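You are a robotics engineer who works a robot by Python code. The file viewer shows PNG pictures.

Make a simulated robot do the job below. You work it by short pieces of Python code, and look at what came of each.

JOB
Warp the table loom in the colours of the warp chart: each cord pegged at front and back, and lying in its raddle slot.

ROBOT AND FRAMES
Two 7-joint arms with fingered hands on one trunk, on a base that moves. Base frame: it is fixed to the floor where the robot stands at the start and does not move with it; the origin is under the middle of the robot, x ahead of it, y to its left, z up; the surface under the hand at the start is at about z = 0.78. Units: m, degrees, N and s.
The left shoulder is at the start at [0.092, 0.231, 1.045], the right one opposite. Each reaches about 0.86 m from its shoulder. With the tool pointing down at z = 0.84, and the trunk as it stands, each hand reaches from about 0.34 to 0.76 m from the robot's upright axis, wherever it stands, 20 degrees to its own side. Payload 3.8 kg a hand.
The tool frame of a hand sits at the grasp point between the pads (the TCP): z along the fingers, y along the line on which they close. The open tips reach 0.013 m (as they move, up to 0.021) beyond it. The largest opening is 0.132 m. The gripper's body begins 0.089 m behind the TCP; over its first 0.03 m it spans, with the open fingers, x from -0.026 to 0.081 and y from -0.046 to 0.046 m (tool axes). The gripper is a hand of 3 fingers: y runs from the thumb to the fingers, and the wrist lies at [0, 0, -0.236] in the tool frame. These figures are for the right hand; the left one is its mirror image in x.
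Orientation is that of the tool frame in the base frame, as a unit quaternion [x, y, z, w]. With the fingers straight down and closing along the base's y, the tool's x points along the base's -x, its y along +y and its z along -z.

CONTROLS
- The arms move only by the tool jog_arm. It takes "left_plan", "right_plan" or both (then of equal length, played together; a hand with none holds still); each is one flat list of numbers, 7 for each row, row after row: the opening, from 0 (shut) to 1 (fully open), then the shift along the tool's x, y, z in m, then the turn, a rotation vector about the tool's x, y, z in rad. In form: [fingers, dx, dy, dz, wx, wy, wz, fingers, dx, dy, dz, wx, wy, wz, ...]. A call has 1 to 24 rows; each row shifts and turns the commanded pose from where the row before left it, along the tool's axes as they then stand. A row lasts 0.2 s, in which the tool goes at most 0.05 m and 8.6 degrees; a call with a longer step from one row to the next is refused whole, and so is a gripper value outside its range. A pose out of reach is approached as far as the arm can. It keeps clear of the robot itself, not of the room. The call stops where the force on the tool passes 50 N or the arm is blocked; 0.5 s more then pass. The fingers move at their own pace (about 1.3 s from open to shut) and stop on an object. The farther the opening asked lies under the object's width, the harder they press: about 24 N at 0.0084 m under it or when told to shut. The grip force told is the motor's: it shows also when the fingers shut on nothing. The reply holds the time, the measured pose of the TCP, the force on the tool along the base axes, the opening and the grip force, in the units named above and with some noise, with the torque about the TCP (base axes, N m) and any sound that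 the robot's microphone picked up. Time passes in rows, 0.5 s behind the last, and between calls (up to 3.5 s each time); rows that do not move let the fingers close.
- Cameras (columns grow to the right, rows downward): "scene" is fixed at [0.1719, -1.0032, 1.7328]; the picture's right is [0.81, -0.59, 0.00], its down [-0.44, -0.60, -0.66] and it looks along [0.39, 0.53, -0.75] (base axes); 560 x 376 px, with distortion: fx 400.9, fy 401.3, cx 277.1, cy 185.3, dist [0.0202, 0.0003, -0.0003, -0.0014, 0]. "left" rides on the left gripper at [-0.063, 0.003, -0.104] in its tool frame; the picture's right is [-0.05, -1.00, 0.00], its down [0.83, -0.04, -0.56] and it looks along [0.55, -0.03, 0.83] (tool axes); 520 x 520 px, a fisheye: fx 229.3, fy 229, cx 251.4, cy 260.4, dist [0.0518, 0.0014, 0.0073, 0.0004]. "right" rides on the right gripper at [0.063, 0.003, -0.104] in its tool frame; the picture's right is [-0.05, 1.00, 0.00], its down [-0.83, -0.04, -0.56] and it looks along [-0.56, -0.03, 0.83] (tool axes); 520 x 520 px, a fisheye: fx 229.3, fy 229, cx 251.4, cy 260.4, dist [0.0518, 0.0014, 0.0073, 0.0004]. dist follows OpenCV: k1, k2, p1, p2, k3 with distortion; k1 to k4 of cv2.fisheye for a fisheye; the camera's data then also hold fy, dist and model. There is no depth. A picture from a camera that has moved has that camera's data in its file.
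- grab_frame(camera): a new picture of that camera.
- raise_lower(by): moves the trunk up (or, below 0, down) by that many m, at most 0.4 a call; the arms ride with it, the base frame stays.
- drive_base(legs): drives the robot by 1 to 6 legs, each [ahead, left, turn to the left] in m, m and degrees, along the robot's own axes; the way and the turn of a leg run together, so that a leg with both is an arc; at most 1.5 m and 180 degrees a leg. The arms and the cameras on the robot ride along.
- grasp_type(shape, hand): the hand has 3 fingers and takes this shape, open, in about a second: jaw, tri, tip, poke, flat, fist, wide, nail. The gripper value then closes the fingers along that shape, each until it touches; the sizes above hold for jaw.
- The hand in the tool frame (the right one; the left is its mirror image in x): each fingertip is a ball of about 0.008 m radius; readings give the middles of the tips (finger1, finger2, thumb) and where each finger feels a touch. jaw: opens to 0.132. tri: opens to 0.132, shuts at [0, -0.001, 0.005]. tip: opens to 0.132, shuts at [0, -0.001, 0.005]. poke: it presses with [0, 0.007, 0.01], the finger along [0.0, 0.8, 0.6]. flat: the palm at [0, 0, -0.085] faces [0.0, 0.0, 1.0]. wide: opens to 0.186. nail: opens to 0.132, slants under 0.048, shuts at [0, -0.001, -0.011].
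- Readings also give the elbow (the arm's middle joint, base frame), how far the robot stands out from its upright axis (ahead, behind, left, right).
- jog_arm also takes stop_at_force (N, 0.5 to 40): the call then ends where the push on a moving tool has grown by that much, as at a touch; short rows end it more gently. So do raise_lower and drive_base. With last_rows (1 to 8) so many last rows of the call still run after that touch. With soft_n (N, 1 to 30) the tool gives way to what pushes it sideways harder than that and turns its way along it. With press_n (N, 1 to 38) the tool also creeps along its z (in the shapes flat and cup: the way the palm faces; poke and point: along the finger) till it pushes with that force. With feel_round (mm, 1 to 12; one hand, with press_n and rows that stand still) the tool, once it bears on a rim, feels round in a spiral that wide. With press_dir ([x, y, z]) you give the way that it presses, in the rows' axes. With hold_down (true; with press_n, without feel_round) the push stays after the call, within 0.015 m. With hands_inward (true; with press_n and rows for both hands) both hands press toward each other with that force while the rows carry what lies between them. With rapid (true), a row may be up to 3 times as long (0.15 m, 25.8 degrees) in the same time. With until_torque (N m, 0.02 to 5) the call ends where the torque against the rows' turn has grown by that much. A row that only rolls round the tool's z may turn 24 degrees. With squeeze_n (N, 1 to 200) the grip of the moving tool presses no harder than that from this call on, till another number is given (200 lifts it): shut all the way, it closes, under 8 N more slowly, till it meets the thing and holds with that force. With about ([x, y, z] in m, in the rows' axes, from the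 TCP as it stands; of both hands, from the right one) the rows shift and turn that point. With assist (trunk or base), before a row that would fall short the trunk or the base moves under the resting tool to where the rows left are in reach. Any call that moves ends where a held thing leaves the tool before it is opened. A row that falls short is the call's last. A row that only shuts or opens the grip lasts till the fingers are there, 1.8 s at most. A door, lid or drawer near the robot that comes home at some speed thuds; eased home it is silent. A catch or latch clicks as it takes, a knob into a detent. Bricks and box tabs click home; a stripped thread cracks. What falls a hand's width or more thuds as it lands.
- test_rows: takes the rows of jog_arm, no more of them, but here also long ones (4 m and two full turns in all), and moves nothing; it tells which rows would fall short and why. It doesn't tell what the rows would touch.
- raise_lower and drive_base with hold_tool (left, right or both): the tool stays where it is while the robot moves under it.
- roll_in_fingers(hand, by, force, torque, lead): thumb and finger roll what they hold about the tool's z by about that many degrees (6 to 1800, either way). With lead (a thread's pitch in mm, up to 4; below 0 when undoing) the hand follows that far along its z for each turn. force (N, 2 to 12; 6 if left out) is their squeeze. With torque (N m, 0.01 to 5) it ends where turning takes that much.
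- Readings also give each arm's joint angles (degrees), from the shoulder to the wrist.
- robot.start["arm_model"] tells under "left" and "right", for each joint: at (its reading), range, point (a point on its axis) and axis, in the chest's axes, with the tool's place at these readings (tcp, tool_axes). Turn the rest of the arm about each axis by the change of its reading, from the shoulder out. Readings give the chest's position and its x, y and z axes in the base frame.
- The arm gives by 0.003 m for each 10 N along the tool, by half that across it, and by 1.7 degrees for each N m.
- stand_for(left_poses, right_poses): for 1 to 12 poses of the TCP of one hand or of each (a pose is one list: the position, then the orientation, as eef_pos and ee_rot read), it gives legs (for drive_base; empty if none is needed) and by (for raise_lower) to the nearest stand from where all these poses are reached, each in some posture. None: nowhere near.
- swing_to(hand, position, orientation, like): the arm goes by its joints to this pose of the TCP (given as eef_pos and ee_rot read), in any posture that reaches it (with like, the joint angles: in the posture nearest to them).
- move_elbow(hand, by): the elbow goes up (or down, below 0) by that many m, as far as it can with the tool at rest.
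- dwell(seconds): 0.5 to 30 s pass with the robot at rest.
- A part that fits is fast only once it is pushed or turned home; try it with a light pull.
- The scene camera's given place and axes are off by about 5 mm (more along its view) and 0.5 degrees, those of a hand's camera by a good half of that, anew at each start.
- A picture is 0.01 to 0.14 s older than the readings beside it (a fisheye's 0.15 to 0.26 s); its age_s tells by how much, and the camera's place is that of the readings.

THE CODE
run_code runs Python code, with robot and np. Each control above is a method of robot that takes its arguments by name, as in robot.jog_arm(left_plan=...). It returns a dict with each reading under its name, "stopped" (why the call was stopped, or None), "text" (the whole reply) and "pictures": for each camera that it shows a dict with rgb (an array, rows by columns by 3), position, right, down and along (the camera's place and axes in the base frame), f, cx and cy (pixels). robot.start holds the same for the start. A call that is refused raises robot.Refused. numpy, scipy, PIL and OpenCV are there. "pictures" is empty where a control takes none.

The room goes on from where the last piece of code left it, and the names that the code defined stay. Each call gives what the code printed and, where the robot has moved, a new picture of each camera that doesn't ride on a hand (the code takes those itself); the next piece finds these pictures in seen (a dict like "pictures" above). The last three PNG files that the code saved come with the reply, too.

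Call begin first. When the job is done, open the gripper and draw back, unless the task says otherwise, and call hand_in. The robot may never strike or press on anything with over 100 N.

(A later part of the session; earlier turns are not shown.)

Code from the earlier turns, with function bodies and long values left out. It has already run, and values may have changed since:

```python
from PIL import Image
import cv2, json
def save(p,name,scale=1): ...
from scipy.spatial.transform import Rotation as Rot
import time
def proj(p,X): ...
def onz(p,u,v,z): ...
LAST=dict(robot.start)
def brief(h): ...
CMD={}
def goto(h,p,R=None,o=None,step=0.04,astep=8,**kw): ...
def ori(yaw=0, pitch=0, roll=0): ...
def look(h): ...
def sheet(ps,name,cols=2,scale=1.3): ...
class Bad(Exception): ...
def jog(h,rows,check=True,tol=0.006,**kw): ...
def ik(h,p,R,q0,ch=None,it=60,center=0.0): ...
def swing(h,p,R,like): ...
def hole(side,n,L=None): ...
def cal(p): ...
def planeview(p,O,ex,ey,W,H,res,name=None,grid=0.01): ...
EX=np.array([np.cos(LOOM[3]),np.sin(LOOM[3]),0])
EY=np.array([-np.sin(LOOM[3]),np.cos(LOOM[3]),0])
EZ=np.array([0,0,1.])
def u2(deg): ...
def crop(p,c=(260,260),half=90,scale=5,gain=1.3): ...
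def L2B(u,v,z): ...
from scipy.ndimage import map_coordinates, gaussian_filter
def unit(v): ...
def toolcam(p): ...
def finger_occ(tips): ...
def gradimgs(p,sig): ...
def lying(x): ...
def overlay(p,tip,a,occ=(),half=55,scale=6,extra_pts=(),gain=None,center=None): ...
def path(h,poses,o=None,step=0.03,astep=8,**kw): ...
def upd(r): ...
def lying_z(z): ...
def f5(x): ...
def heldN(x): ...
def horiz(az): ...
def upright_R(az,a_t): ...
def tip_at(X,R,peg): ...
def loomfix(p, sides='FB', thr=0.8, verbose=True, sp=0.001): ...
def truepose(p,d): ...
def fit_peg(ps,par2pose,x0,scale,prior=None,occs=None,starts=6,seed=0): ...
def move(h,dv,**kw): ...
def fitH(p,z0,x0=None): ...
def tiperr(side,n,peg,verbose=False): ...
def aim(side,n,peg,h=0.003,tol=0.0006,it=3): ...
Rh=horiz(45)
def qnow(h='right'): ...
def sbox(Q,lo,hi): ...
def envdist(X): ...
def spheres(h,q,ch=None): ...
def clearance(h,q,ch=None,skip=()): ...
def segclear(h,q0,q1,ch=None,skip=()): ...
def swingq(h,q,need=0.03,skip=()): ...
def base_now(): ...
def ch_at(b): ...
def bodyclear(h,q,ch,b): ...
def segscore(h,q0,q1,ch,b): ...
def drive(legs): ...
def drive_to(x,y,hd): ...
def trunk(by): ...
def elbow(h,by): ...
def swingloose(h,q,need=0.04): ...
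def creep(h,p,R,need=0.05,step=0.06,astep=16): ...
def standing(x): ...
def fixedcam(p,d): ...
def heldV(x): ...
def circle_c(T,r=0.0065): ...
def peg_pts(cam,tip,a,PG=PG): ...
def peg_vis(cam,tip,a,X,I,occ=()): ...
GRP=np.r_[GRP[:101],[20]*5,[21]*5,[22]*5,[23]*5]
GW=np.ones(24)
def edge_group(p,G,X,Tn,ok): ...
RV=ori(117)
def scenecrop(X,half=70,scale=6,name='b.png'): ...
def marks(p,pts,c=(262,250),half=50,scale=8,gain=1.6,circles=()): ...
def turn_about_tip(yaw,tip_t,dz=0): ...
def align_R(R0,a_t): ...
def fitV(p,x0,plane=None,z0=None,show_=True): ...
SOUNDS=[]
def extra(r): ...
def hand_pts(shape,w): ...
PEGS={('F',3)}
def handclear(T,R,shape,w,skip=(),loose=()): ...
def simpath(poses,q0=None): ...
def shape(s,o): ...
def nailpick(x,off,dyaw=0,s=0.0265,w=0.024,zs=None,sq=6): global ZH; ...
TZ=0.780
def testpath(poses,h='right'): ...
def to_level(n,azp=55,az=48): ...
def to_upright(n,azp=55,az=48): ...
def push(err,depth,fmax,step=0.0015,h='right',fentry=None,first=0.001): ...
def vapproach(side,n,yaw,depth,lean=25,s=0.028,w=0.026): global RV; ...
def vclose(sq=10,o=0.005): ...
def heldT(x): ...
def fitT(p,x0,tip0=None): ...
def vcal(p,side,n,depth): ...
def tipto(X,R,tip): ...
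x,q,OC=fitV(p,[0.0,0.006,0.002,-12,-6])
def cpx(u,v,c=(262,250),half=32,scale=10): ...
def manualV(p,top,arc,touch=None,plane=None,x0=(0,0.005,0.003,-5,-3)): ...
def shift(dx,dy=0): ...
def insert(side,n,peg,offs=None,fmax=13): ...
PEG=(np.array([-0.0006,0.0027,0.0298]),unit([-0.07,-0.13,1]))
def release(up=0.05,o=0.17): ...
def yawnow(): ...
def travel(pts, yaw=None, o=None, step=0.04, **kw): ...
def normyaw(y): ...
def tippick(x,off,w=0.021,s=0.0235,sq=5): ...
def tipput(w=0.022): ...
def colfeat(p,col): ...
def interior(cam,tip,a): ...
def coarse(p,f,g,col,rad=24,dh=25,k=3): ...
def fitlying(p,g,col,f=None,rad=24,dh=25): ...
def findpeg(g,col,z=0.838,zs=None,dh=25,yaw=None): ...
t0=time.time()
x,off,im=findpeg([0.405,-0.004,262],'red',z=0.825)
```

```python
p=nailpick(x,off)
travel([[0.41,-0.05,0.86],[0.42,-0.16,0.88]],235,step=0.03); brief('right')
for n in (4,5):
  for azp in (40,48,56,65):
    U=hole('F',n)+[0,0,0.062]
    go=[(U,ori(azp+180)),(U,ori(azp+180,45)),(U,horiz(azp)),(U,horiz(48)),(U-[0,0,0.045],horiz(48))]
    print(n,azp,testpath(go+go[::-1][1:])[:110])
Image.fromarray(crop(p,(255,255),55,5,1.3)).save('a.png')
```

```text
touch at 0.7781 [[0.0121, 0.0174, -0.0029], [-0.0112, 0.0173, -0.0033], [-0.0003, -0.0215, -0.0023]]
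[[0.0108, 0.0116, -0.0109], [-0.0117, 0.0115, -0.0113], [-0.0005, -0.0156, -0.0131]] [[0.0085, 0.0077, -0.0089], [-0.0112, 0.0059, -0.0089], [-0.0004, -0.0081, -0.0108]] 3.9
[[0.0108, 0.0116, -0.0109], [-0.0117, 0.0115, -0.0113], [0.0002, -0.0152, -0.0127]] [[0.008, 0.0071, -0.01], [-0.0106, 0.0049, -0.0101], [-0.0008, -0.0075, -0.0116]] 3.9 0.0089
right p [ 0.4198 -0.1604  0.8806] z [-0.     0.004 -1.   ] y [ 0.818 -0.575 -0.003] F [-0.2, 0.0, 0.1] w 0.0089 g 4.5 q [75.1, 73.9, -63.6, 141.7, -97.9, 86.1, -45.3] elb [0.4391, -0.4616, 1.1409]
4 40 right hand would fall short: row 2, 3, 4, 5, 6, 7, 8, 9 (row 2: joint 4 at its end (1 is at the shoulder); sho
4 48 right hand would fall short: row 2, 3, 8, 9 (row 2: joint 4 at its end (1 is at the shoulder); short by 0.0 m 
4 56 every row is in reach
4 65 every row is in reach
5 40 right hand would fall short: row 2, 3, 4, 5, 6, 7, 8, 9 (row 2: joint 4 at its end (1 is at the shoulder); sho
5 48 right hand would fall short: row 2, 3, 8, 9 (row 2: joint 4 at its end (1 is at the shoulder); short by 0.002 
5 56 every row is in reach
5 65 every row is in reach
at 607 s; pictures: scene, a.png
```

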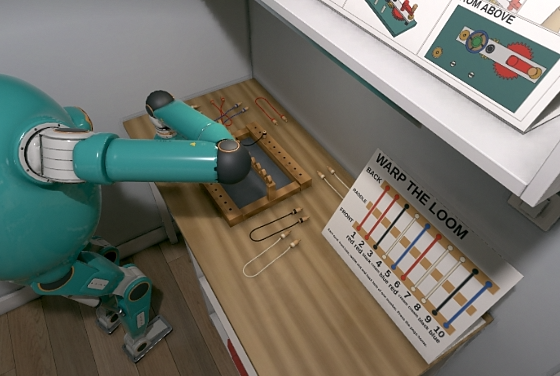

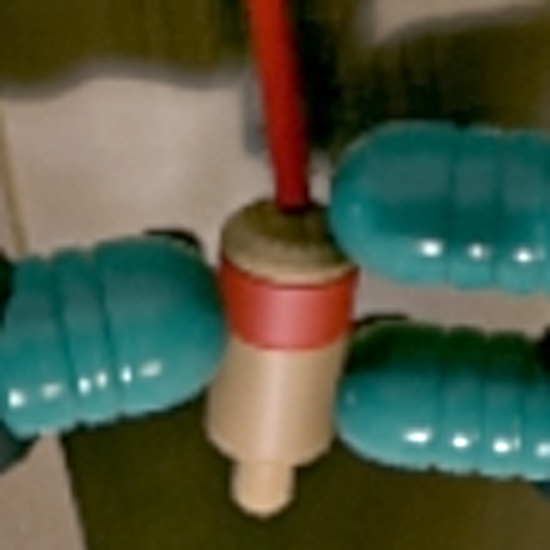

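```python
def hover(n,az,z0=-0.0103):
    global PEG,Rh,OC
    PEG=heldN([0,-0.001,z0,-3,0]); Rh=upright_R(az,PEG[1])
    goto('right',tip_at(hole('F',n)+0.042*EZ,Rh,PEG),Rh,step=0.02)
    p=look('right'); x,q,OC=fitH(p,z0); PEG=heldN(x); im0=overlay(q,*PEG,OC,half=45,scale=4)
    Rh=upright_R(az,PEG[1])
    c=handclear(tip_at(hole('F',n)-0.003*EZ,Rh,PEG),Rh,'nail',0.02); print('clear',c)
    goto('right',tip_at(hole('F',n)+0.004*EZ,Rh,PEG),Rh,step=0.012,stop_at_force=3)
    err,p=aim('F',n,PEG)
    return err,[im0,overlay(toolcam(p),*PEG,OC,half=45,scale=4,extra_pts=p['holes_t']),cv2.resize(crop(p,(255,290),135,1,1.2),(360,360))]
to_level(5,60)
err,ims=hover(5,48); sheet(ims,'a.png',cols=3,scale=1.2)
```

```text
right p [ 0.4924 -0.1855  0.8823] z [0.667 0.745 0.003] y [ 0.745 -0.667 -0.   ] F [-0.9, 1.0, 0.0] w 0.0074 g 4.8 q [-17.3, 55.7, -11.8, 126.6, -146.6, -15.9, -85.4] elb [0.1286, -0.5534, 0.9854]
in hand [ -1.3  -0.4 -10.1] [-9.5  0.4] score 1.49
clear (7.5, 'fbeam')
tip-hole mm [1.2 1.1 5.3] axis [-0.    -0.001 -1.   ] ['F2', 'F5', 'F6']
tip-hole mm [ 1.2 -1.   1.8] axis [ 0.001 -0.001 -1.   ] ['F2', 'F6']
tip-hole mm [-0.8  0.3  3.3] axis [-0.002 -0.001 -1.   ] ['F2', 'F5', 'F6']
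at 619 s; pictures: scene, a.png
```

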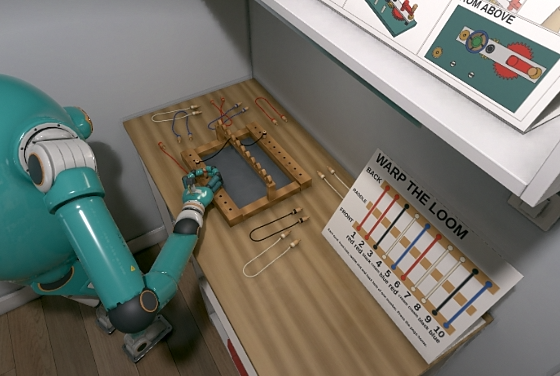

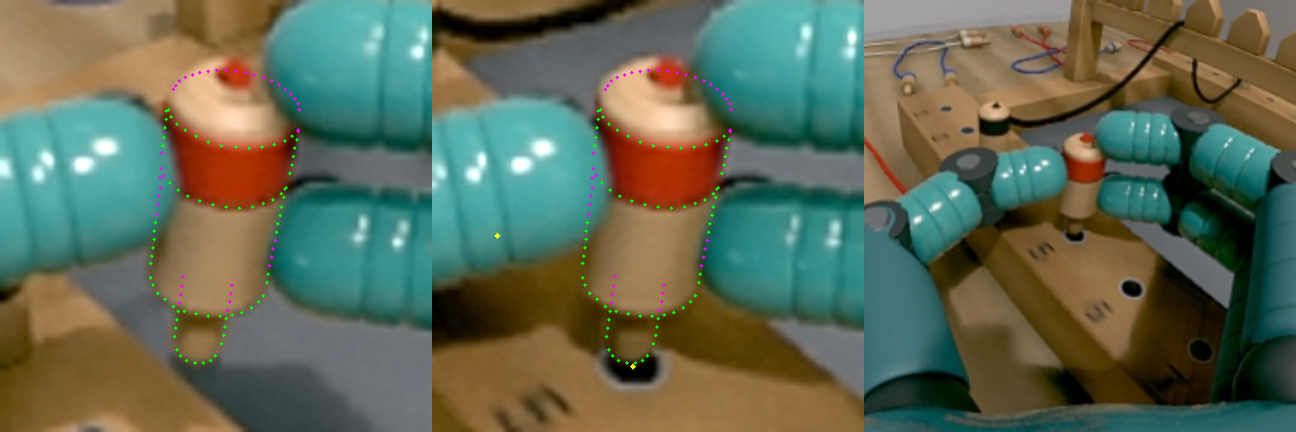

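```python
def park_finish(n,err,azp=60,depth=0.0078):
    move('right',[-0.6*err[0],-0.6*err[1],0])
    res,dc=push(err,depth,4.6,0.0013,fentry=2.6)
    p1=look('right'); ims=[overlay(toolcam(p1),*PEG,OC,half=45,scale=4)]
    if res not in('limit','force') or dc<0.005:
        sheet(ims,'c.png',cols=1,scale=1.5); raise Bad('park: '+res)
    move('right',[0,0,0.0007]); jog('right',[[0.16,0,0,0,0,0,0]]*3)
    move('right',[0,0,0.04],step=0.012); p3=look('right'); ims.append(cv2.resize(crop(p3,(255,300),120,1,1.2),(360,360),interpolation=cv2.INTER_CUBIC))
    PEGS.add(('F',n)); to_upright(n,azp); return ims
ims=park_finish(5,err)
travel([0.47,-0.05,0.90],262)
x,off,im=findpeg([0.454,0.069,276],'red',z=0.825)
print(handclear(np.r_[x[:2]-0.0065*u2(x[2])[:2],TZ-0.003],ori(x[2]),'nail',0.024,loose=[((0.517,0.068),250)]))
sheet(ims+[cv2.resize(im,(360,360))],'a.png',cols=3,scale=1.2)
```

```text
limit | 1.0:[0.4, -0.7, 0.9] 2.3:[0.2, -0.4, 1.9] 3.6:[-0.0, -1.1, 2.3] 4.9:[0.1, -0.6, 2.2] 6.2:[0.2, -0.7, 2.7] 7.5:[0.1, -1.0, 3.6] 7.8:[0.2, -0.4, 4.4]
right p [ 0.4935 -0.1849  0.883 ] z [-0.001 -0.003 -1.   ] y [ 0.867 -0.498  0.001] F [-1.0, 0.2, -0.5] w 0.0205 g 0.1 q [57.8, 69.7, -40.0, 128.2, -99.3, 98.2, -68.8] elb [0.4192, -0.4698, 1.0828]
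peg [  0.4544   0.0698 276.1855] score 1.32 1.69
(7.1, 'loose0')
at 639 s; pictures: scene, a.png
```

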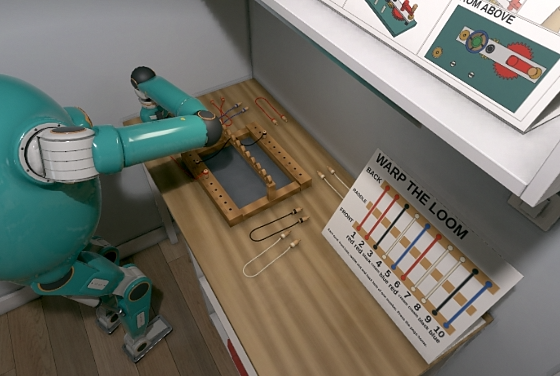

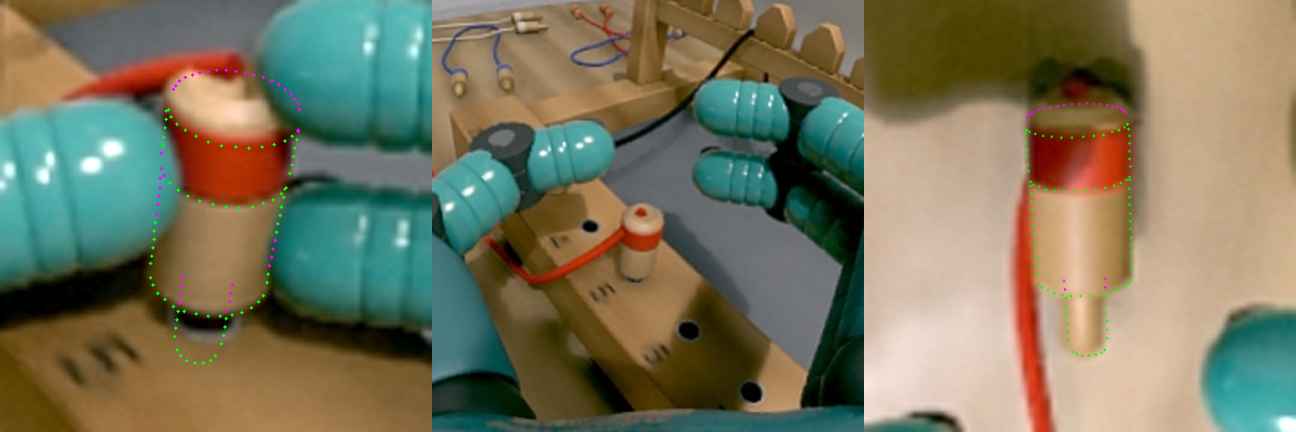

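```python
p=nailpick(x,off); im=crop(p,(255,255),60,3,1.3)
travel([[0.43,0.02,0.87],[0.42,-0.17,0.89],[0.45,-0.26,0.89]],238,step=0.03)
to_level(8,58)
err,ims=hover(8,48); sheet([im]+ims,'a.png',cols=4,scale=1)
```

```text
touch at 0.7764 None
[[0.012, 0.0116, -0.0112], [-0.0123, 0.0108, -0.0112], [0.0, -0.015, -0.0121]] [[0.0091, 0.0078, -0.0079], [-0.0114, 0.0074, -0.009], [-0.0007, -0.0081, -0.0109]] 5.9
[[0.012, 0.012, -0.0116], [-0.0123, 0.0108, -0.0112], [0.0, -0.015, -0.0121]] [[0.0075, 0.0068, -0.0087], [-0.0113, 0.0051, -0.0105], [-0.0012, -0.0078, -0.0115]] 6.6 0.0088
right p [ 0.4867 -0.274   0.8846] z [ 0.671  0.741 -0.001] y [ 0.741 -0.671  0.001] F [-0.2, -0.9, -0.3] w 0.0083 g 6.3 q [-13.9, 8.3, 34.6, 120.5, -71.3, 61.7, -169.0] elb [0.0414, -0.3669, 0.862]
in hand [ -1.   -0.9 -10.3] [-6.6 -0.2] score 1.50
clear (4.6, 'fbeam')
Traceback (most recent call last):
  File "code95", line 5, in <module>
    err,ims=hover(8,48); sheet([im]+ims,'a.png',cols=4,scale=1)
            ~~~~~^^^^^^
  File "code93", line 9, in hover
    goto('right',tip_at(hole('F',n)+0.004*EZ,Rh,PEG),Rh,step=0.012,stop_at_force=3)
    ~~~~^^^^^^^^^^^^^^^^^^^^^^^^^^^^^^^^^^^^^^^^^^^^^^^^^^^^^^^^^^^^^^^^^^^^^^^^^^^
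  File "code5", line 30, in goto
    return jog(h,rows_between(p0,R0,np.array(p,float),R,o,o,step,astep),**kw)
  File "code6", line 11, in jog
    if 'every row is in reach' not in t: raise Bad('test: '+t)
                                         ^^^^^^^^^^^^^^^^^^^^^
Bad: test: right hand would fall short: row 3, 4 (row 3: joint 7 at its end (1 is at the shoulder); short by 0.006 m and 1.0 degrees; another posture of the arm reaches the last pose; with assist the robot looks for a place from which the rows are in reach)
right fingertips at the last pose, as now bent (base frame): [[0.494, -0.282, 0.867], [0.497, -0.284, 0.843], [0.476, -0.266, 0.852]]
at 656 s; pictures: scene
```

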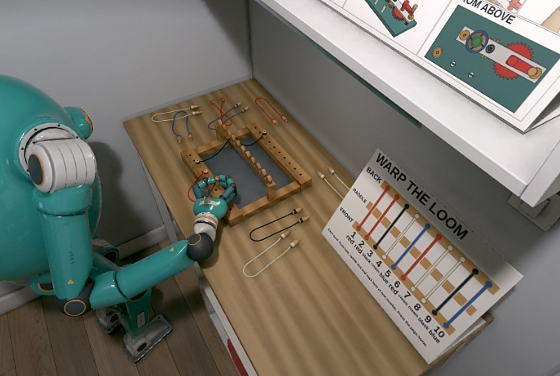

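```python
to_upright(8,58)
def elbow_to(z):
    d=z-LAST['right_elbow'][2]
    if abs(d)>0.015:
        r=upd(robot.move_elbow(hand='right',by=float(d))); ex=extra(r)
        if ex: print(ex)
elbow_to(1.21); brief('right')
def to_level(n,azp=None,az=48):
    U=hole('F',n)+[0,0,0.062]
    travel(U,228 if azp is None else azp+180); elbow_to(1.21)
    for a_ in ([azp] if azp else [])+[52,56,48,60,65]:
        go=[(U,ori(a_+180)),(U,ori(a_+180,45)),(U,horiz(a_)),(U,horiz(az))]
        t=testpath(go+[(U-[0,0,0.05],horiz(az)*Rot.from_euler('z',-10,degrees=True))]+go[::-1])
        if 'every row' in t: break
    else: raise Bad(t)
    path('right',go,astep=7); print('azp',a_); brief('right'); return a_
AZP=to_level(8,52)
err,ims=hover(8,48); sheet([im]+ims,'a.png',cols=4,scale=1)
```

```text
right p [ 0.4857 -0.2747  0.8853] z [-0.002 -0.008 -1.   ] y [ 0.846 -0.534  0.002] F [0.4, 0.0, 0.4] w 0.0078 g 4.4 q [32.0, 74.6, -12.8, 130.1, -99.8, 102.1, -80.9] elb [0.3444, -0.5306, 1.0644]
right p [ 0.4859 -0.2743  0.8853] z [-0.003 -0.004 -1.   ] y [ 0.847 -0.531 -0.   ] F [0.1, -0.5, 0.7] w 0.0076 g 4.7 q [73.7, 96.7, -68.8, 132.1, -91.0, 73.2, -78.4] elb [0.3586, -0.5275, 1.2116]
azp 52
right p [ 0.4877 -0.2747  0.8846] z [0.674 0.739 0.002] y [ 0.739 -0.674 -0.001] F [-0.7, -1.0, -0.8] w 0.0077 g 3.9 q [68.8, 93.4, -133.9, 120.7, -103.2, -78.4, -110.6] elb [0.3481, -0.5403, 1.1679]
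in hand [ -0.8  -0.6 -10.2] [-8.6 -0.4] score 1.53
clear (5.2, 'fbeam')
tip-hole mm [-1.7  0.5  6.1] axis [-0.001 -0.003 -1.   ] ['F5', 'F8', 'F9']
tip-hole mm [0.9 0.4 3. ] axis [-0.    -0.002 -1.   ] ['F5', 'F8', 'F9']
tip-hole mm [1.  0.4 2.9] axis [-0.    -0.002 -1.   ] ['F5', 'F8', 'F9']
at 672 s; pictures: scene, a.png
```

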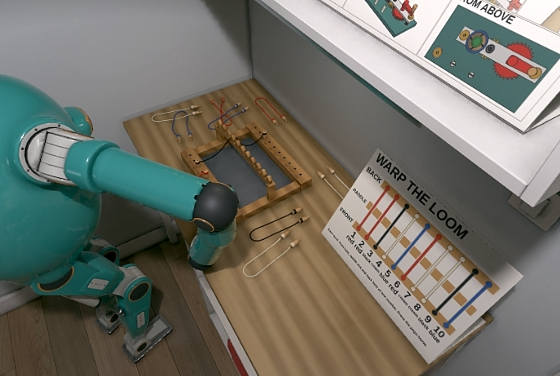

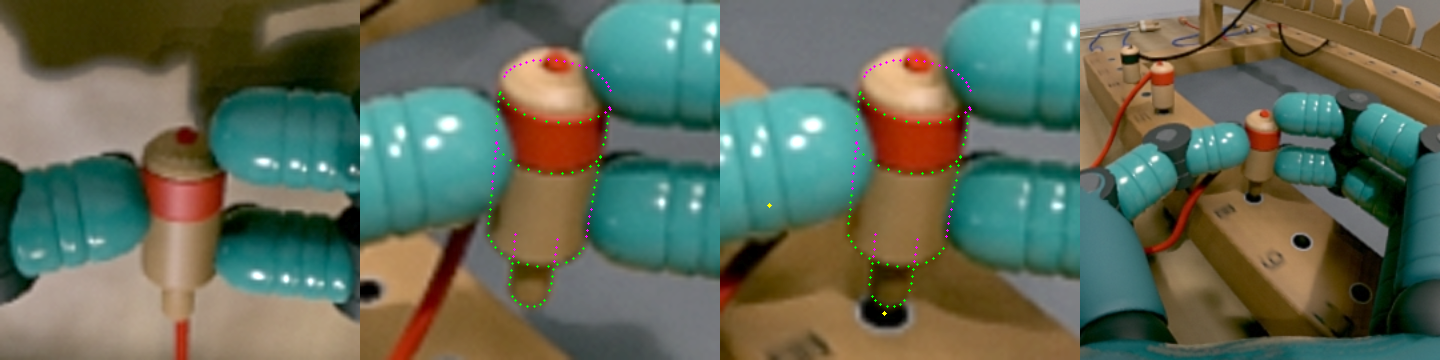

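```python
ims=park_finish(8,err*1.4*np.array([1,1,0])+err*np.array([0,0,1]),AZP)
travel(hole('F',6)+[0,0,0.085],90); p=look('right')
sheet(ims+[cv2.resize(crop(p,(255,230),170,2,1.3),(500,500))],'a.png',cols=3,scale=1)
```

```text
force | 1.0:[0.4, -0.1, 0.6] 2.3:[0.5, 0.2, 1.4] 3.6:[0.1, -0.7, 2.0] 4.9:[0.3, -0.0, 2.2] 6.2:[0.1, -0.5, 3.3] 7.5:[0.2, -0.0, 4.9]
right p [ 0.487  -0.2737  0.8828] z [ 0.001 -0.002 -1.   ] y [ 0.785 -0.62   0.002] F [0.5, 0.5, -1.0] w 0.0205 g 0.0 q [-42.2, 128.2, 40.2, 125.1, -80.3, 55.2, -76.4] elb [0.3585, -0.4869, 1.2854]
at 694 s; pictures: scene, a.png
```

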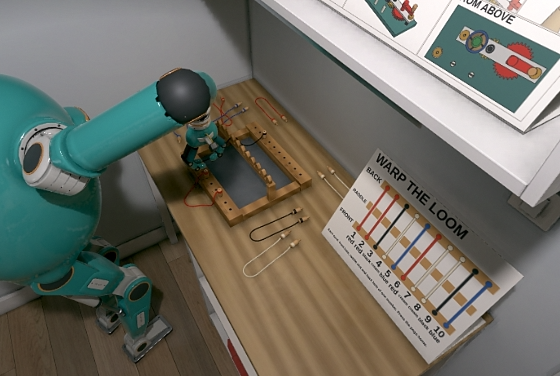

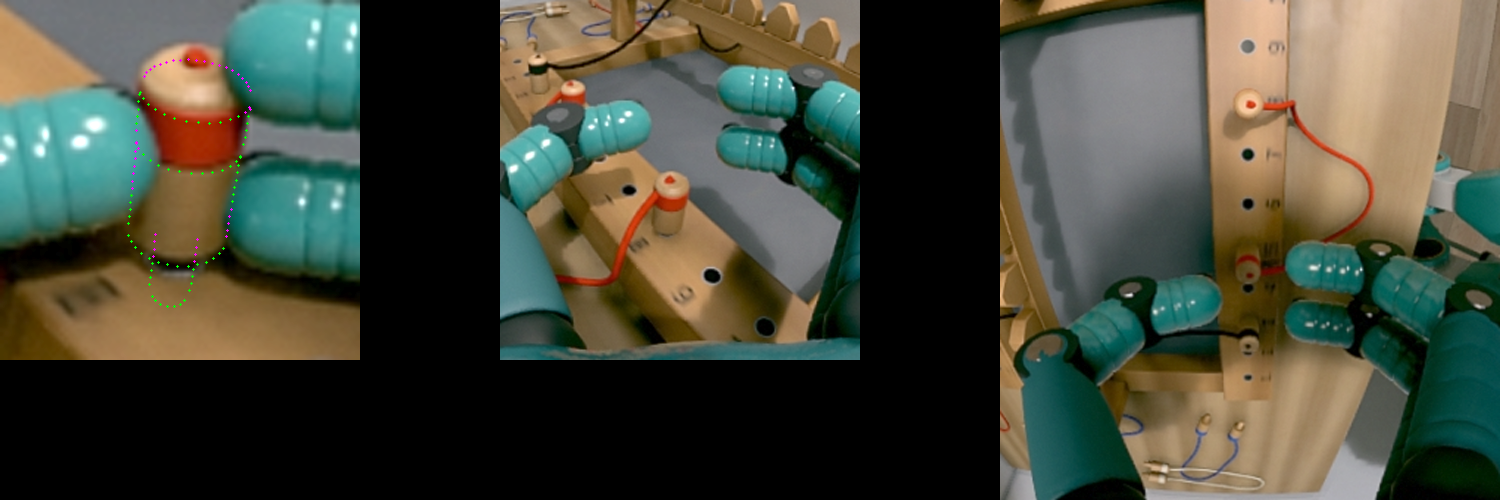

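```python
def fixbranch():
    q=qnow()
    if q[2]<-5 and q[0]>25 and q[5]>0: return
    print('fixing',q)
    travel([CMD['right'][0][0],CMD['right'][0][1],0.95]); travel([0.48,-0.36,0.97])
    y=yawnow(); q1,e=ik('right',CMD['right'][0],CMD['right'][1],[75,98,-65,120,-85,80,150-y],center=0.3)
    c=segclear('right',qnow(),q1); print(q1.round(),c)
    if c[0]<0.04: raise Bad('fixbranch')
    swing('right',CMD['right'][0],CMD['right'][1],q1); brief('right')
fixbranch()
GV=np.array([0.0005,0.0033,0.0045])
def vapproach(n,yaw,depth=0.0063,s=0.028,w=0.026,side='F'):
    global RV
    RV=ori(yaw); H=hole(side,n); G=H+[0,0,s-depth]; T=G-RV.apply(GV)
    c=handclear(T,RV,'tip',w,skip=[(side,n)])
    travel(np.r_[T[:2],max(T[2]+0.05,CMD['right'][0][2])],yaw); shape('tip',w/0.132)
    goto('right',T+[0,0,0.024],RV,step=0.02)
    p=look('right'); d,D=loomfix(p,verbose=False); t_,R_=truepose(p,d)
    pc=fixedcam(p,d); oc=[(t_+R_.apply(c_),r_) for c_,r_ in finger_occ(p['tips'])]
    x,sc_=fit_peg([pc],standing,[H[0],H[1],depth,0,0],[0.0002,0.0002,0.0005,2,2],occs=[oc],prior=lambda x:0.05*(((x[0]-H[0])**2+(x[1]-H[1])**2)/0.0004**2)+0.003*(x[3]**2+x[4]**2)/9+0.03*((x[2]-depth)/0.001)**2)
    print('clear',c,'standing: depth %.1f tilt'%(x[2]*1000),x[3:].round(1),'score %.2f'%sc_,len(D))
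    im=overlay(pc,*standing(x),oc,half=40,scale=4)
    tip,a=standing(x); G=tip-s*a; G=0.5*G+0.5*np.r_[H[:2],G[2]]
    move('right',(G-RV.apply(GV))-t_,step=0.006,stop_at_force=3)
    p=look('right'); d,D=loomfix(p,verbose=False); t_,R_=truepose(p,d); e=R_.inv().apply(G-t_)-GV; print('off centre mm',(e*1000).round(1))
    if np.abs(e).max()>0.0007: move('right',R_.apply(e)*0.8)
    return x,im
xs,im0=vapproach(5,88)
p1=look('right'); p2=vclose(10,0.003); tipH=vcal(p2,'F',5,xs[2])
move('right',[0,0,0.009],step=0.003); move('right',[0,0,0.03],step=0.012); p3=look('right'); print(LAST['right_fingertips'],LAST.get('right_touch'),LAST['right_grip_force'])
sheet([im0]+[crop(p_,(262,250),40,4,1.5) for p_ in (p1,p2,p3)],'a.png',cols=4,scale=1.17)
```

```text
fixing [-37.7 139.2  41.8 123.7 -71.9  53.4  70.3]
[ 55. 120. -45. 129. -71.  71.  46.] (0.106, 'raddle/knuckle')
right p [ 0.4793 -0.3598  0.9705] z [ 0.001  0.001 -1.   ] y [-1.    -0.003 -0.001] F [0.7, 0.4, 0.7] w 0.0205 g 0.0 q [50.7, 120.6, -41.4, 129.1, -70.2, 70.4, 45.5] elb [0.2627, -0.5406, 1.2976]
clear (13.3, 'fbeam') standing: depth 6.3 tilt [-1.1 -2. ] score 1.42 6
off centre mm [-0.2  0.3  0.3]
[[0.0117, 0.0091, 0.0048], [-0.0121, 0.008, 0.0046], [0.0, -0.01, 0.0046]] [[0.0065, 0.0063, 0.0054], [-0.0064, 0.0046, 0.0047], [0.0, -0.0038, 0.0043]] 10.0 0.0036 [-0.31, 0.02, -0.52]
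tip by hole [ 0.7  3.9 32.6] 4
[[0.0117, 0.0091, 0.0048], [-0.0121, 0.008, 0.0046], [0.0, -0.01, 0.0046]] [[0.0057, 0.0065, 0.0049], [-0.0061, 0.0051, 0.0045], [-0.0001, -0.0038, 0.0033]] 10.3
at 714 s; pictures: scene, a.png
```

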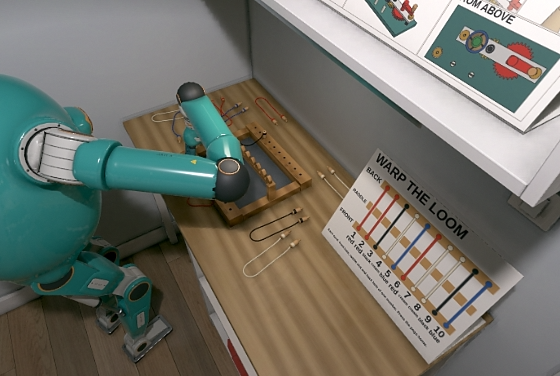

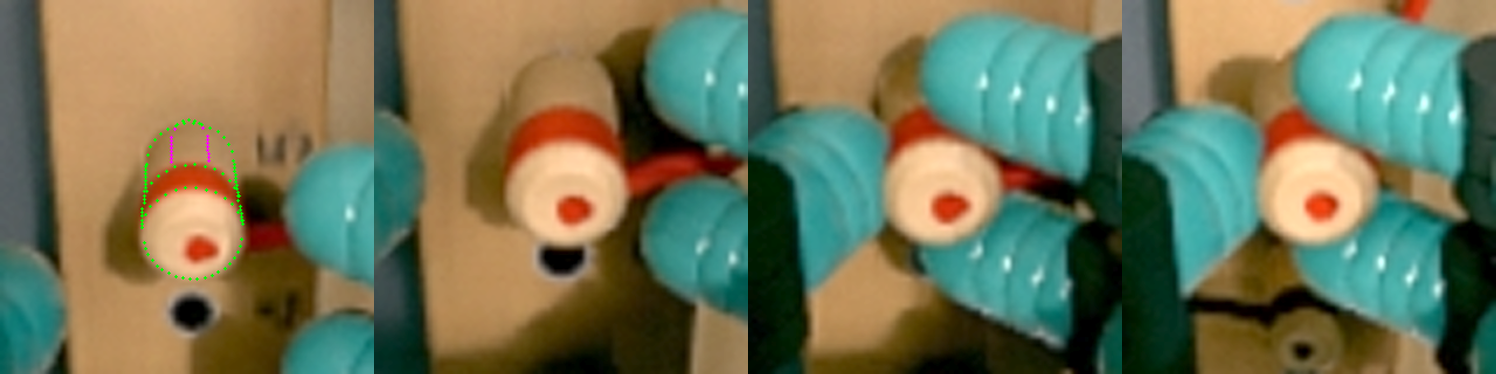

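```python
PEG=(tipH,np.array([0,0,1.]))
def vn(n): return (5.5-n)*0.03
def tips(pts,R=None,**kw):
    R=RV if R is None else R
    return path('right',[(tipto(X,R,PEG[0]),R) for X in pts],**kw)
tips([L2B(-0.03,vn(4),0.865),L2B(-0.03,vn(1),0.865),L2B(0,vn(1),0.845),L2B(0,vn(1),0.826)],step=0.02)
err,p=tiperr('F',1,PEG)
def holeview(p,n=None,half=45,scale=5): 
    i=min(range(len(p['holes_t'])),key=lambda k:np.linalg.norm((p['holes_t'][k]-PEG[0])[:2]))
    return marks(p,[(PEG[0],(255,0,255))],half=half,scale=scale,gain=235/np.percentile(p['rgb'][205:295,217:307],99),circles=[(p['holes_t'][i],0.0035,(0,255,0))])
sheet([holeview(p),cv2.resize(p['rgb'],(450,450))],'a.png',scale=1.2); print(LAST['right_fingertips'],LAST.get('right_touch'),LAST['right_grip_force'])
```

```text
tip-hole mm [-0.7  0.2  4. ] axis [ 0.001  0.001 -1.   ] ['F2', 'F4', 'F5']
[[0.0117, 0.0091, 0.0048], [-0.0121, 0.008, 0.0046], [0.0, -0.01, 0.0046]] [[0.0064, 0.0065, 0.0052], [-0.0062, 0.0051, 0.0045], [0.0002, -0.0039, 0.0032]] 9.7
at 717 s; pictures: scene, a.png
```

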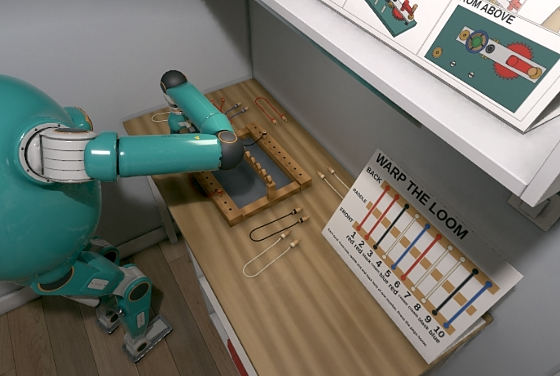

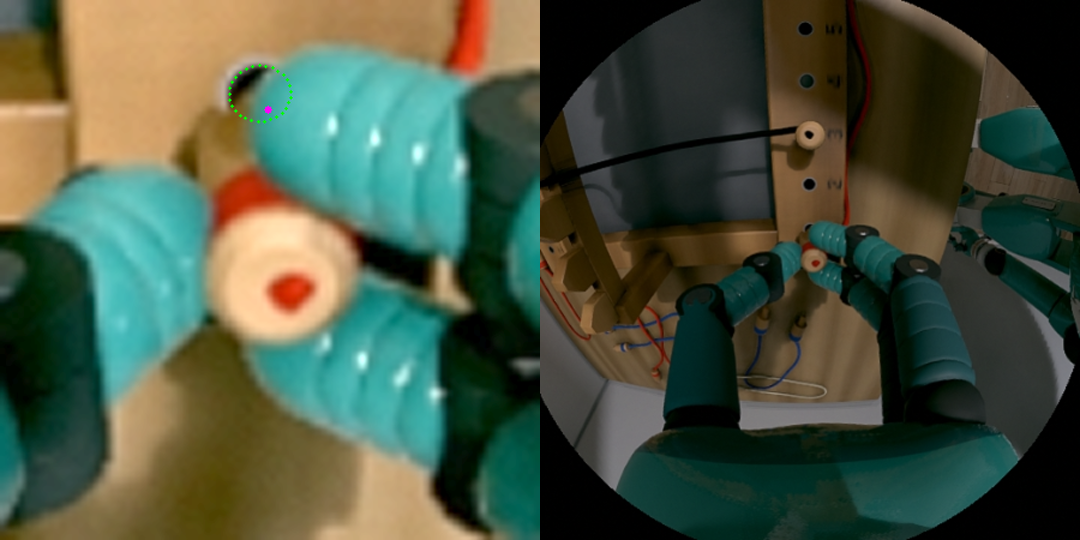

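```python
res,p0=insert('F',1,PEG)
if res!='snap': raise Bad(res)
release(0.04); PEGS.add(('F',1)); PEGS.discard(('F',5))
xs,im0=vapproach(8,88)
p1=look('right'); p2=vclose(10,0.003); tipH=vcal(p2,'F',8,xs[2]); PEG=(tipH,np.array([0,0,1.]))
move('right',[0,0,0.009],step=0.003); move('right',[0,0,0.03],step=0.012); p3=look('right'); print(LAST['right_fingertips'],LAST.get('right_touch'),LAST['right_grip_force']); PEGS.discard(('F',8))
sheet([im0]+[crop(p_,(262,250),40,4,1.5) for p_ in (p1,p2,p3)],'a.png',cols=4,scale=1.17)
```

```text
tip-hole mm [-0.7  0.1  4. ] axis [ 0.001  0.001 -1.   ] ['F2', 'F4', 'F5']
tip-hole mm [ 0.1 -0.6  3.2] axis [ 0.001  0.001 -1.   ] ['F2', 'F4', 'F5']
tip-hole mm [0.7 0.2 3. ] axis [ 0.001  0.001 -1.   ] ['F2', 'F4', 'F5']
(0, 0) 0.7:[-0.0, 0.1, 0.0] 1.7:[-0.2, -0.0, 0.7] 2.7:[-0.1, -0.5, 0.8] 3.7:[0.2, 0.2, 2.0]
heard: snap
snap 6:[0.1, 0.0, 2.3] 8:[-0.2, -0.3, 3.7] 10:[0.5, -0.8, 6.3] 12:[-0.6, -0.6, 5.2] 14:[0.0, -1.4, 5.1]
clear (13.3, 'fbeam') standing: depth 6.3 tilt [-0.2 -0.9] score 1.33 6
off centre mm [-0.1  2.   0.6]
[[0.012, 0.0077, 0.0051], [-0.0119, 0.0078, 0.0058], [0.0004, -0.0114, 0.0038]] [[0.0056, 0.0051, 0.0057], [-0.0055, 0.0056, 0.0062], [-0.0008, -0.0052, 0.0034]] 7.0 0.0013 [-0.55, 0.17, 0.13]
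tip by hole [-0.6  3.3 32.3] 5
[[0.012, 0.0077, 0.0051], [-0.0119, 0.0078, 0.0058], [0.0004, -0.0114, 0.0038]] [[0.006, 0.0055, 0.0045], [-0.0062, 0.0052, 0.0053], [0.0, -0.0046, 0.0034]] 7.5
at 744 s; pictures: scene, a.png
```

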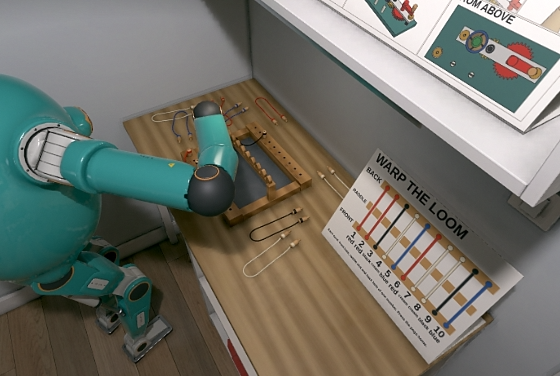

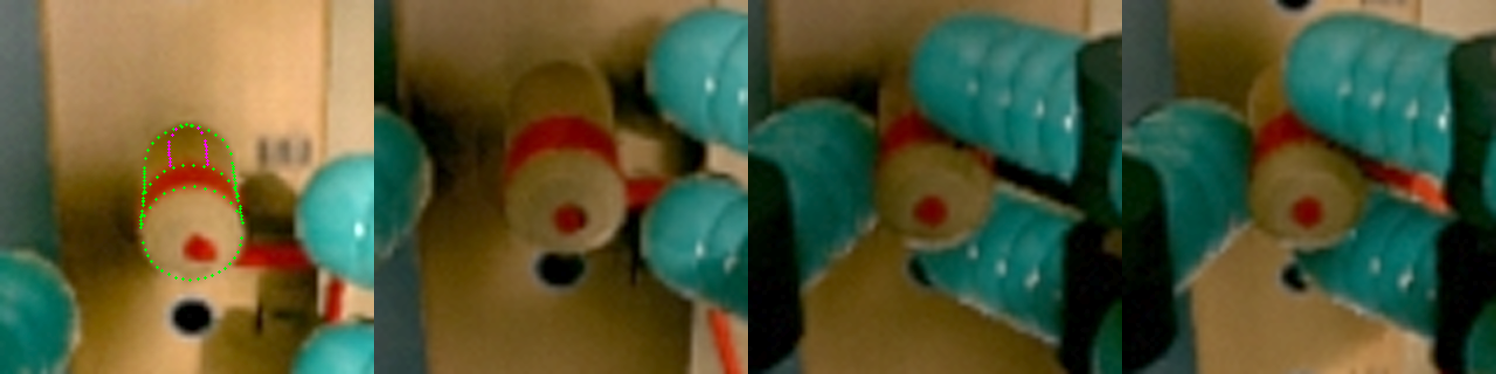

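```python
def over_raddle(n,zhi=1.03,dv=0.0):
    v=vn(n)+dv
    tips([L2B(0.06,v,zhi-0.02),L2B(0.125,v,0.965),L2B(0.19,v,0.915),L2B(0.235,v,0.86),L2B(0.25,vn(n),0.835)],step=0.02)
    tips([L2B(0.25,vn(n),0.825)],step=0.005,stop_at_force=2.5)
    err,p=tiperr('B',n,PEG); print(LAST['right_fingertips'],LAST.get('right_touch'),LAST['right_grip_force'],LAST['right_mean force'])
    return [holeview(p),cv2.resize(p['rgb'],(450,450))]
tips([L2B(-0.025,vn(6),0.90),L2B(-0.025,vn(3),0.97),L2B(-0.015,vn(1),1.02)],step=0.025)
shift(0.05); brief('right')
ims=over_raddle(1); sheet(ims,'a.png',scale=1.2); brief('right')
```

```text
base [0.1182, -0.0451, 14.8] (0.072, 'lwall/knuckle')
right p [ 0.4838 -0.0644  1.0527] z [ 0.004  0.001 -1.   ] y [-1.     0.031 -0.004] F [-0.3, 0.5, -0.7] w 0.0012 g 7.0 q [104.4, 59.7, -57.5, 124.8, -71.1, 99.6, 107.6] elb [0.5377, -0.3543, 1.2337]
tip-hole mm [ 0.8 -0.7  2.8] axis [ 0.001  0.001 -1.   ] ['B2', 'B4', 'B5']
[[0.012, 0.0077, 0.0051], [-0.0119, 0.0078, 0.0058], [0.0004, -0.0114, 0.0038]] [[0.0062, 0.0044, 0.0052], [-0.0054, 0.0062, 0.0059], [0.0, -0.0054, 0.004]] 6.9 [0.01, 0.07, -0.27]
right p [ 0.752  -0.0783  0.856 ] z [ 0.001  0.001 -1.   ] y [-1.     0.031 -0.001] F [0.1, 0.0, -0.7] w 0.0012 g 6.9 q [88.7, 44.7, -68.9, 65.4, -95.9, 85.3, 55.4] elb [0.5507, -0.2993, 1.1202]
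at 756 s; pictures: scene, a.png
```

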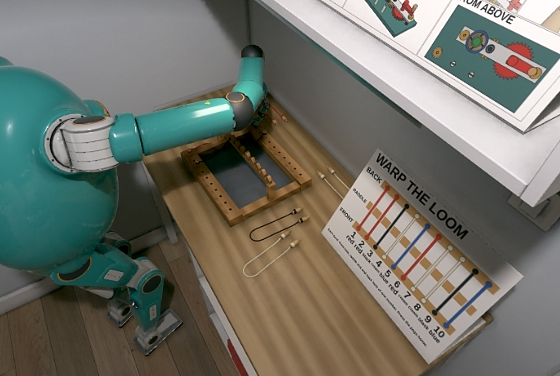

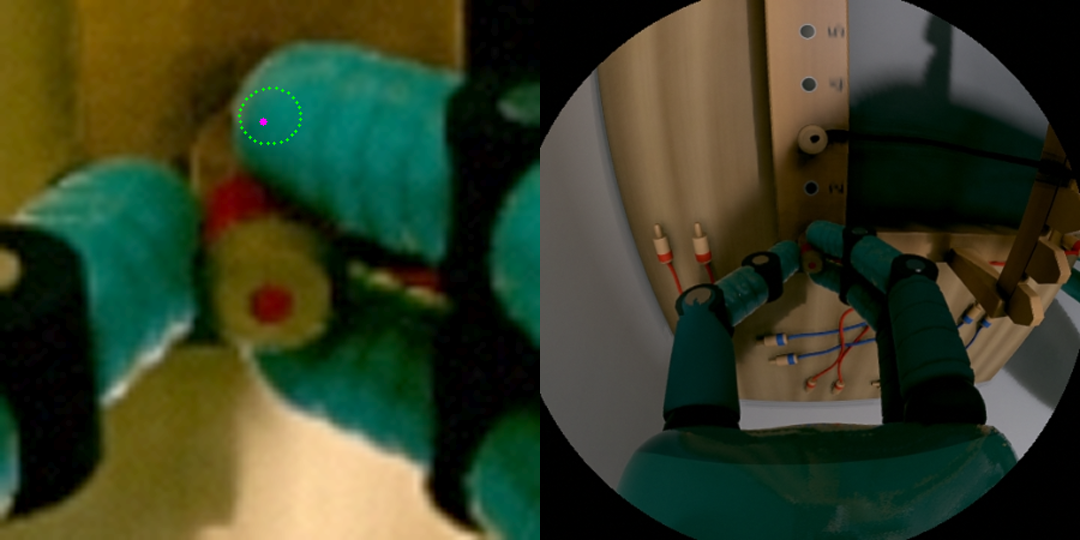

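```python
def overview(name='a.png',v=0.06,dv=-0.10):
    goto('right',L2B(0.125,v,0.965),ori(87),o=0.7)
    p=cal(look('right'))
    im=planeview(p,L2B(0.30,0.19,0.865),-EY,-EX,0.38,0.35,0.0006,grid=0)
    im=(255*np.clip(im/np.percentile(im,99),0,1)**0.75).astype(np.uint8)
    for n in range(1,11): cv2.putText(im,str(n),(int((0.19-vn(n))/0.0006)-6,int((0.30-0.10)/0.0006)+14),0,0.5,(255,255,0),1,cv2.LINE_AA)
    Image.fromarray(im).save(name); return p
res,p0=insert('B',1,PEG)
if res!='snap': raise Bad(res)
release(0.09); PEGS.add(('B',1))
p=overview(v=0.13)
```

```text
tip-hole mm [ 0.9 -0.7  2.9] axis [ 0.001  0.001 -1.   ] ['B2', 'B4', 'B5']
tip-hole mm [ 0.  -0.   1.9] axis [ 0.001  0.001 -1.   ] ['B2', 'B4', 'B5']
(0, 0) 0.7:[-0.2, -0.3, -0.3] 1.7:[-0.4, 0.1, 0.2] 2.7:[-0.5, 0.6, 1.0] 3.7:[-0.5, 0.7, 1.2]
heard: snap
snap 6:[0.1, 0.4, 1.7] 8:[-0.1, 0.3, 3.3] 10:[-0.6, 0.1, 5.0] 12:[-0.4, -0.2, 6.1] 14:[0.3, -0.0, 4.6]
at 773 s; pictures: scene, a.png
```

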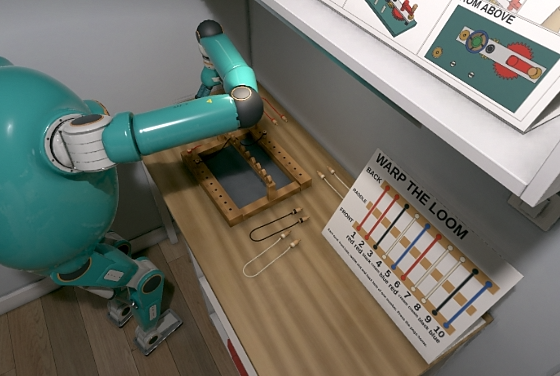

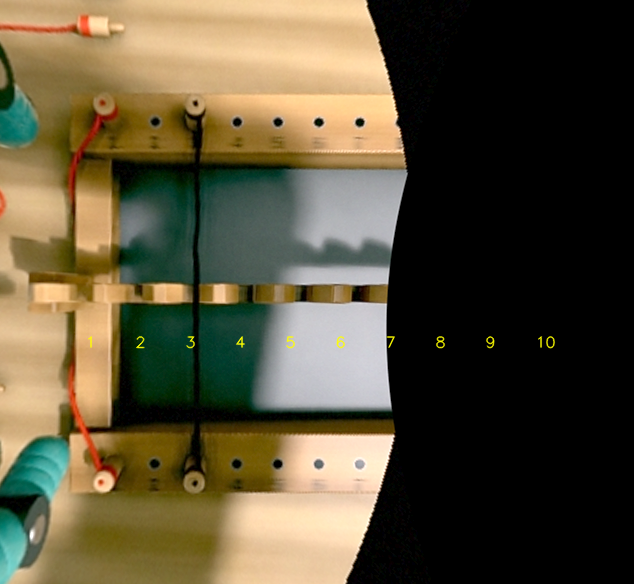

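```python
travel(L2B(0.09,0.19,0.93),200); travel(L2B(0.10,0.17,0.93),265); pa=cal(look('right')); brief('right')
travel(L2B(0.12,0.235,0.90),267); pb=cal(look('right'))
sheet([pa,pb],'a.png',scale=1.45)
```

```text
right p [ 0.5993 -0.0368  0.9296] z [-0.004 -0.001 -1.   ] y [ 0.996 -0.086 -0.004] F [-1.1, 0.7, 0.5] w 0.0905 g 0.2 q [92.6, 51.9, -66.7, 103.4, -90.6, 92.3, -89.2] elb [0.5486, -0.3303, 1.1546]
at 781 s; pictures: scene, a.png
```

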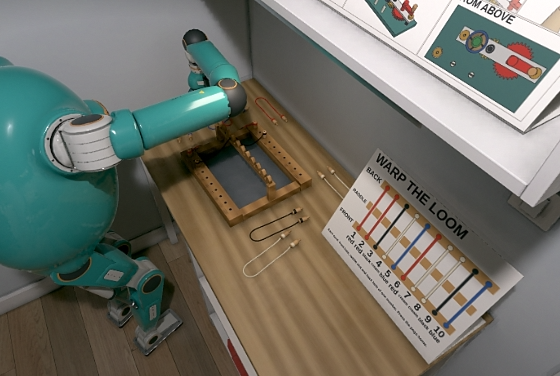

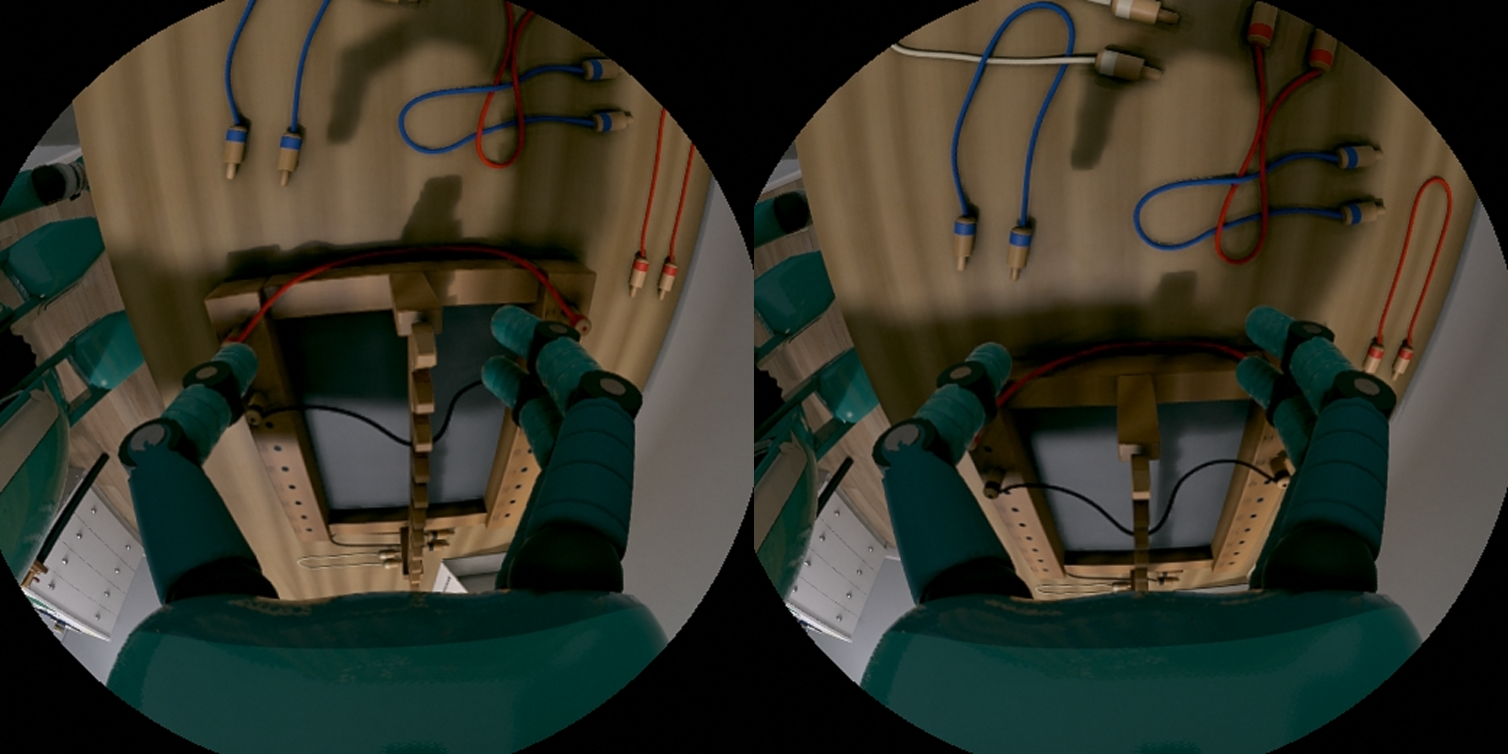

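```python
travel(L2B(0.2,0.17,0.95),150)
xs,im0=vapproach(1,88,depth=0.0114,s=0.0265,side='B')
p2=vclose(12,0.001); tipH=vcal(p2,'B',1,0.0114); PEG=(tipH,np.array([0,0,1.]))
log=[]
for k in range(8):
    move('right',[0,0,0.001],step=0.002); upd(robot.dwell(seconds=0.5)); F=LAST['right_mean force']; log.append(np.round(F,1).tolist())
    if F[2]<-14: break
print(log,LAST['right_grip_force'],SOUNDS[-2:])
p3=look('right'); print(LAST['right_fingertips'],LAST.get('right_touch'))
sheet([im0]+[crop(p_,(262,250),40,4,2.2) for p_ in (p2,p3)],'a.png',cols=3,scale=1.3)
```

```text
clear (6.7, 'bbeam') standing: depth 11.0 tilt [ 1.5 -1.5] score 1.23 3
off centre mm [-0.3  0.4 -1.2]
[[0.012, 0.0116, 0.0053], [-0.0119, 0.0034, 0.0036], [-0.0006, -0.0103, 0.0043]] [[0.007, 0.0077, 0.0051], [-0.0049, 0.0042, 0.0037], [0.001, -0.0025, 0.0039]] 8.6 0.0021 [1.07, 0.03, 0.23]
tip by hole [ 1.7  3.5 31.2] 2
heard: pop
[[0.1, -0.0, -2.2], [0.5, 0.7, -3.5], [1.5, 0.7, -3.9], [1.3, 0.3, -5.7], [-0.1, 0.5, -1.4], [-0.1, 0.2, -2.0], [-0.1, 0.2, -1.6], [0.2, 0.6, -0.1]] 8.0 ['heard: snap', 'heard: pop']
[[0.012, 0.0116, 0.0053], [-0.0115, 0.0018, 0.0043], [-0.0001, -0.0092, 0.0038]] [[0.0071, 0.0086, 0.0052], [-0.0045, 0.0043, 0.003], [0.0013, -0.0031, 0.0038]]
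at 806 s; pictures: scene, a.png
```

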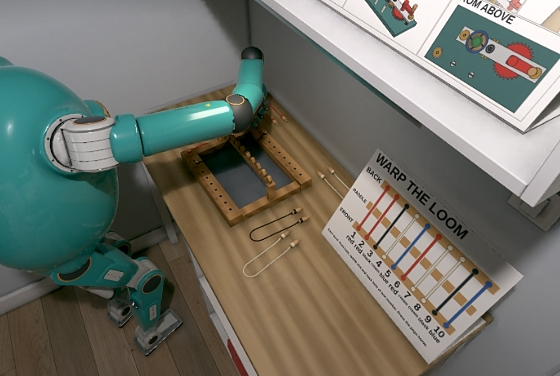

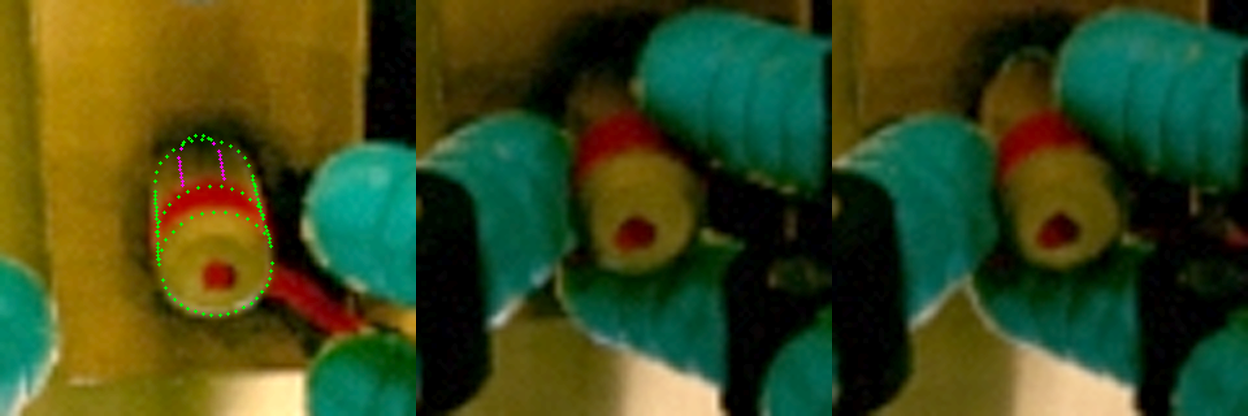

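```python
import inspect
move('right',[0,0,0.008],step=0.003); move('right',[0,0,0.03],step=0.01); PEGS.discard(('B',1))
print(LAST['right_fingertips'],LAST.get('right_touch'),LAST['right_grip_force'])
v=vn(1)
pts=[L2B(0.21,v+0.005,0.93),L2B(0.15,v,1.01),L2B(0.10,v-0.005,1.05)]
print(testpath([(tipto(X,RV,PEG[0]),RV) for X in pts]))
for X in pts:
    q1,e=ik('right',tipto(X,RV,PEG[0]),RV,qnow(),center=0.0); print(q1.round(),clearance('right',q1))
p=look('right'); save(p,'a.png',1.5)
```

```text
[[0.012, 0.0116, 0.0053], [-0.0115, 0.0018, 0.0043], [-0.0001, -0.0092, 0.0038]] [[0.0071, 0.0072, 0.0044], [-0.0053, 0.0047, 0.0023], [0.0011, -0.0029, 0.0046]] 8.2
every row is in reach
[ 95.  50. -63.  79. -92.  97.  65.] (0.082, 'raddle/tip')
[100.  56. -59.  92. -84. 104.  76.] (0.07, 'shelf/fore')
[103.  58. -55. 101. -78. 108.  85.] (0.03, 'shelf/fore')
at 813 s; pictures: scene, a.png
```

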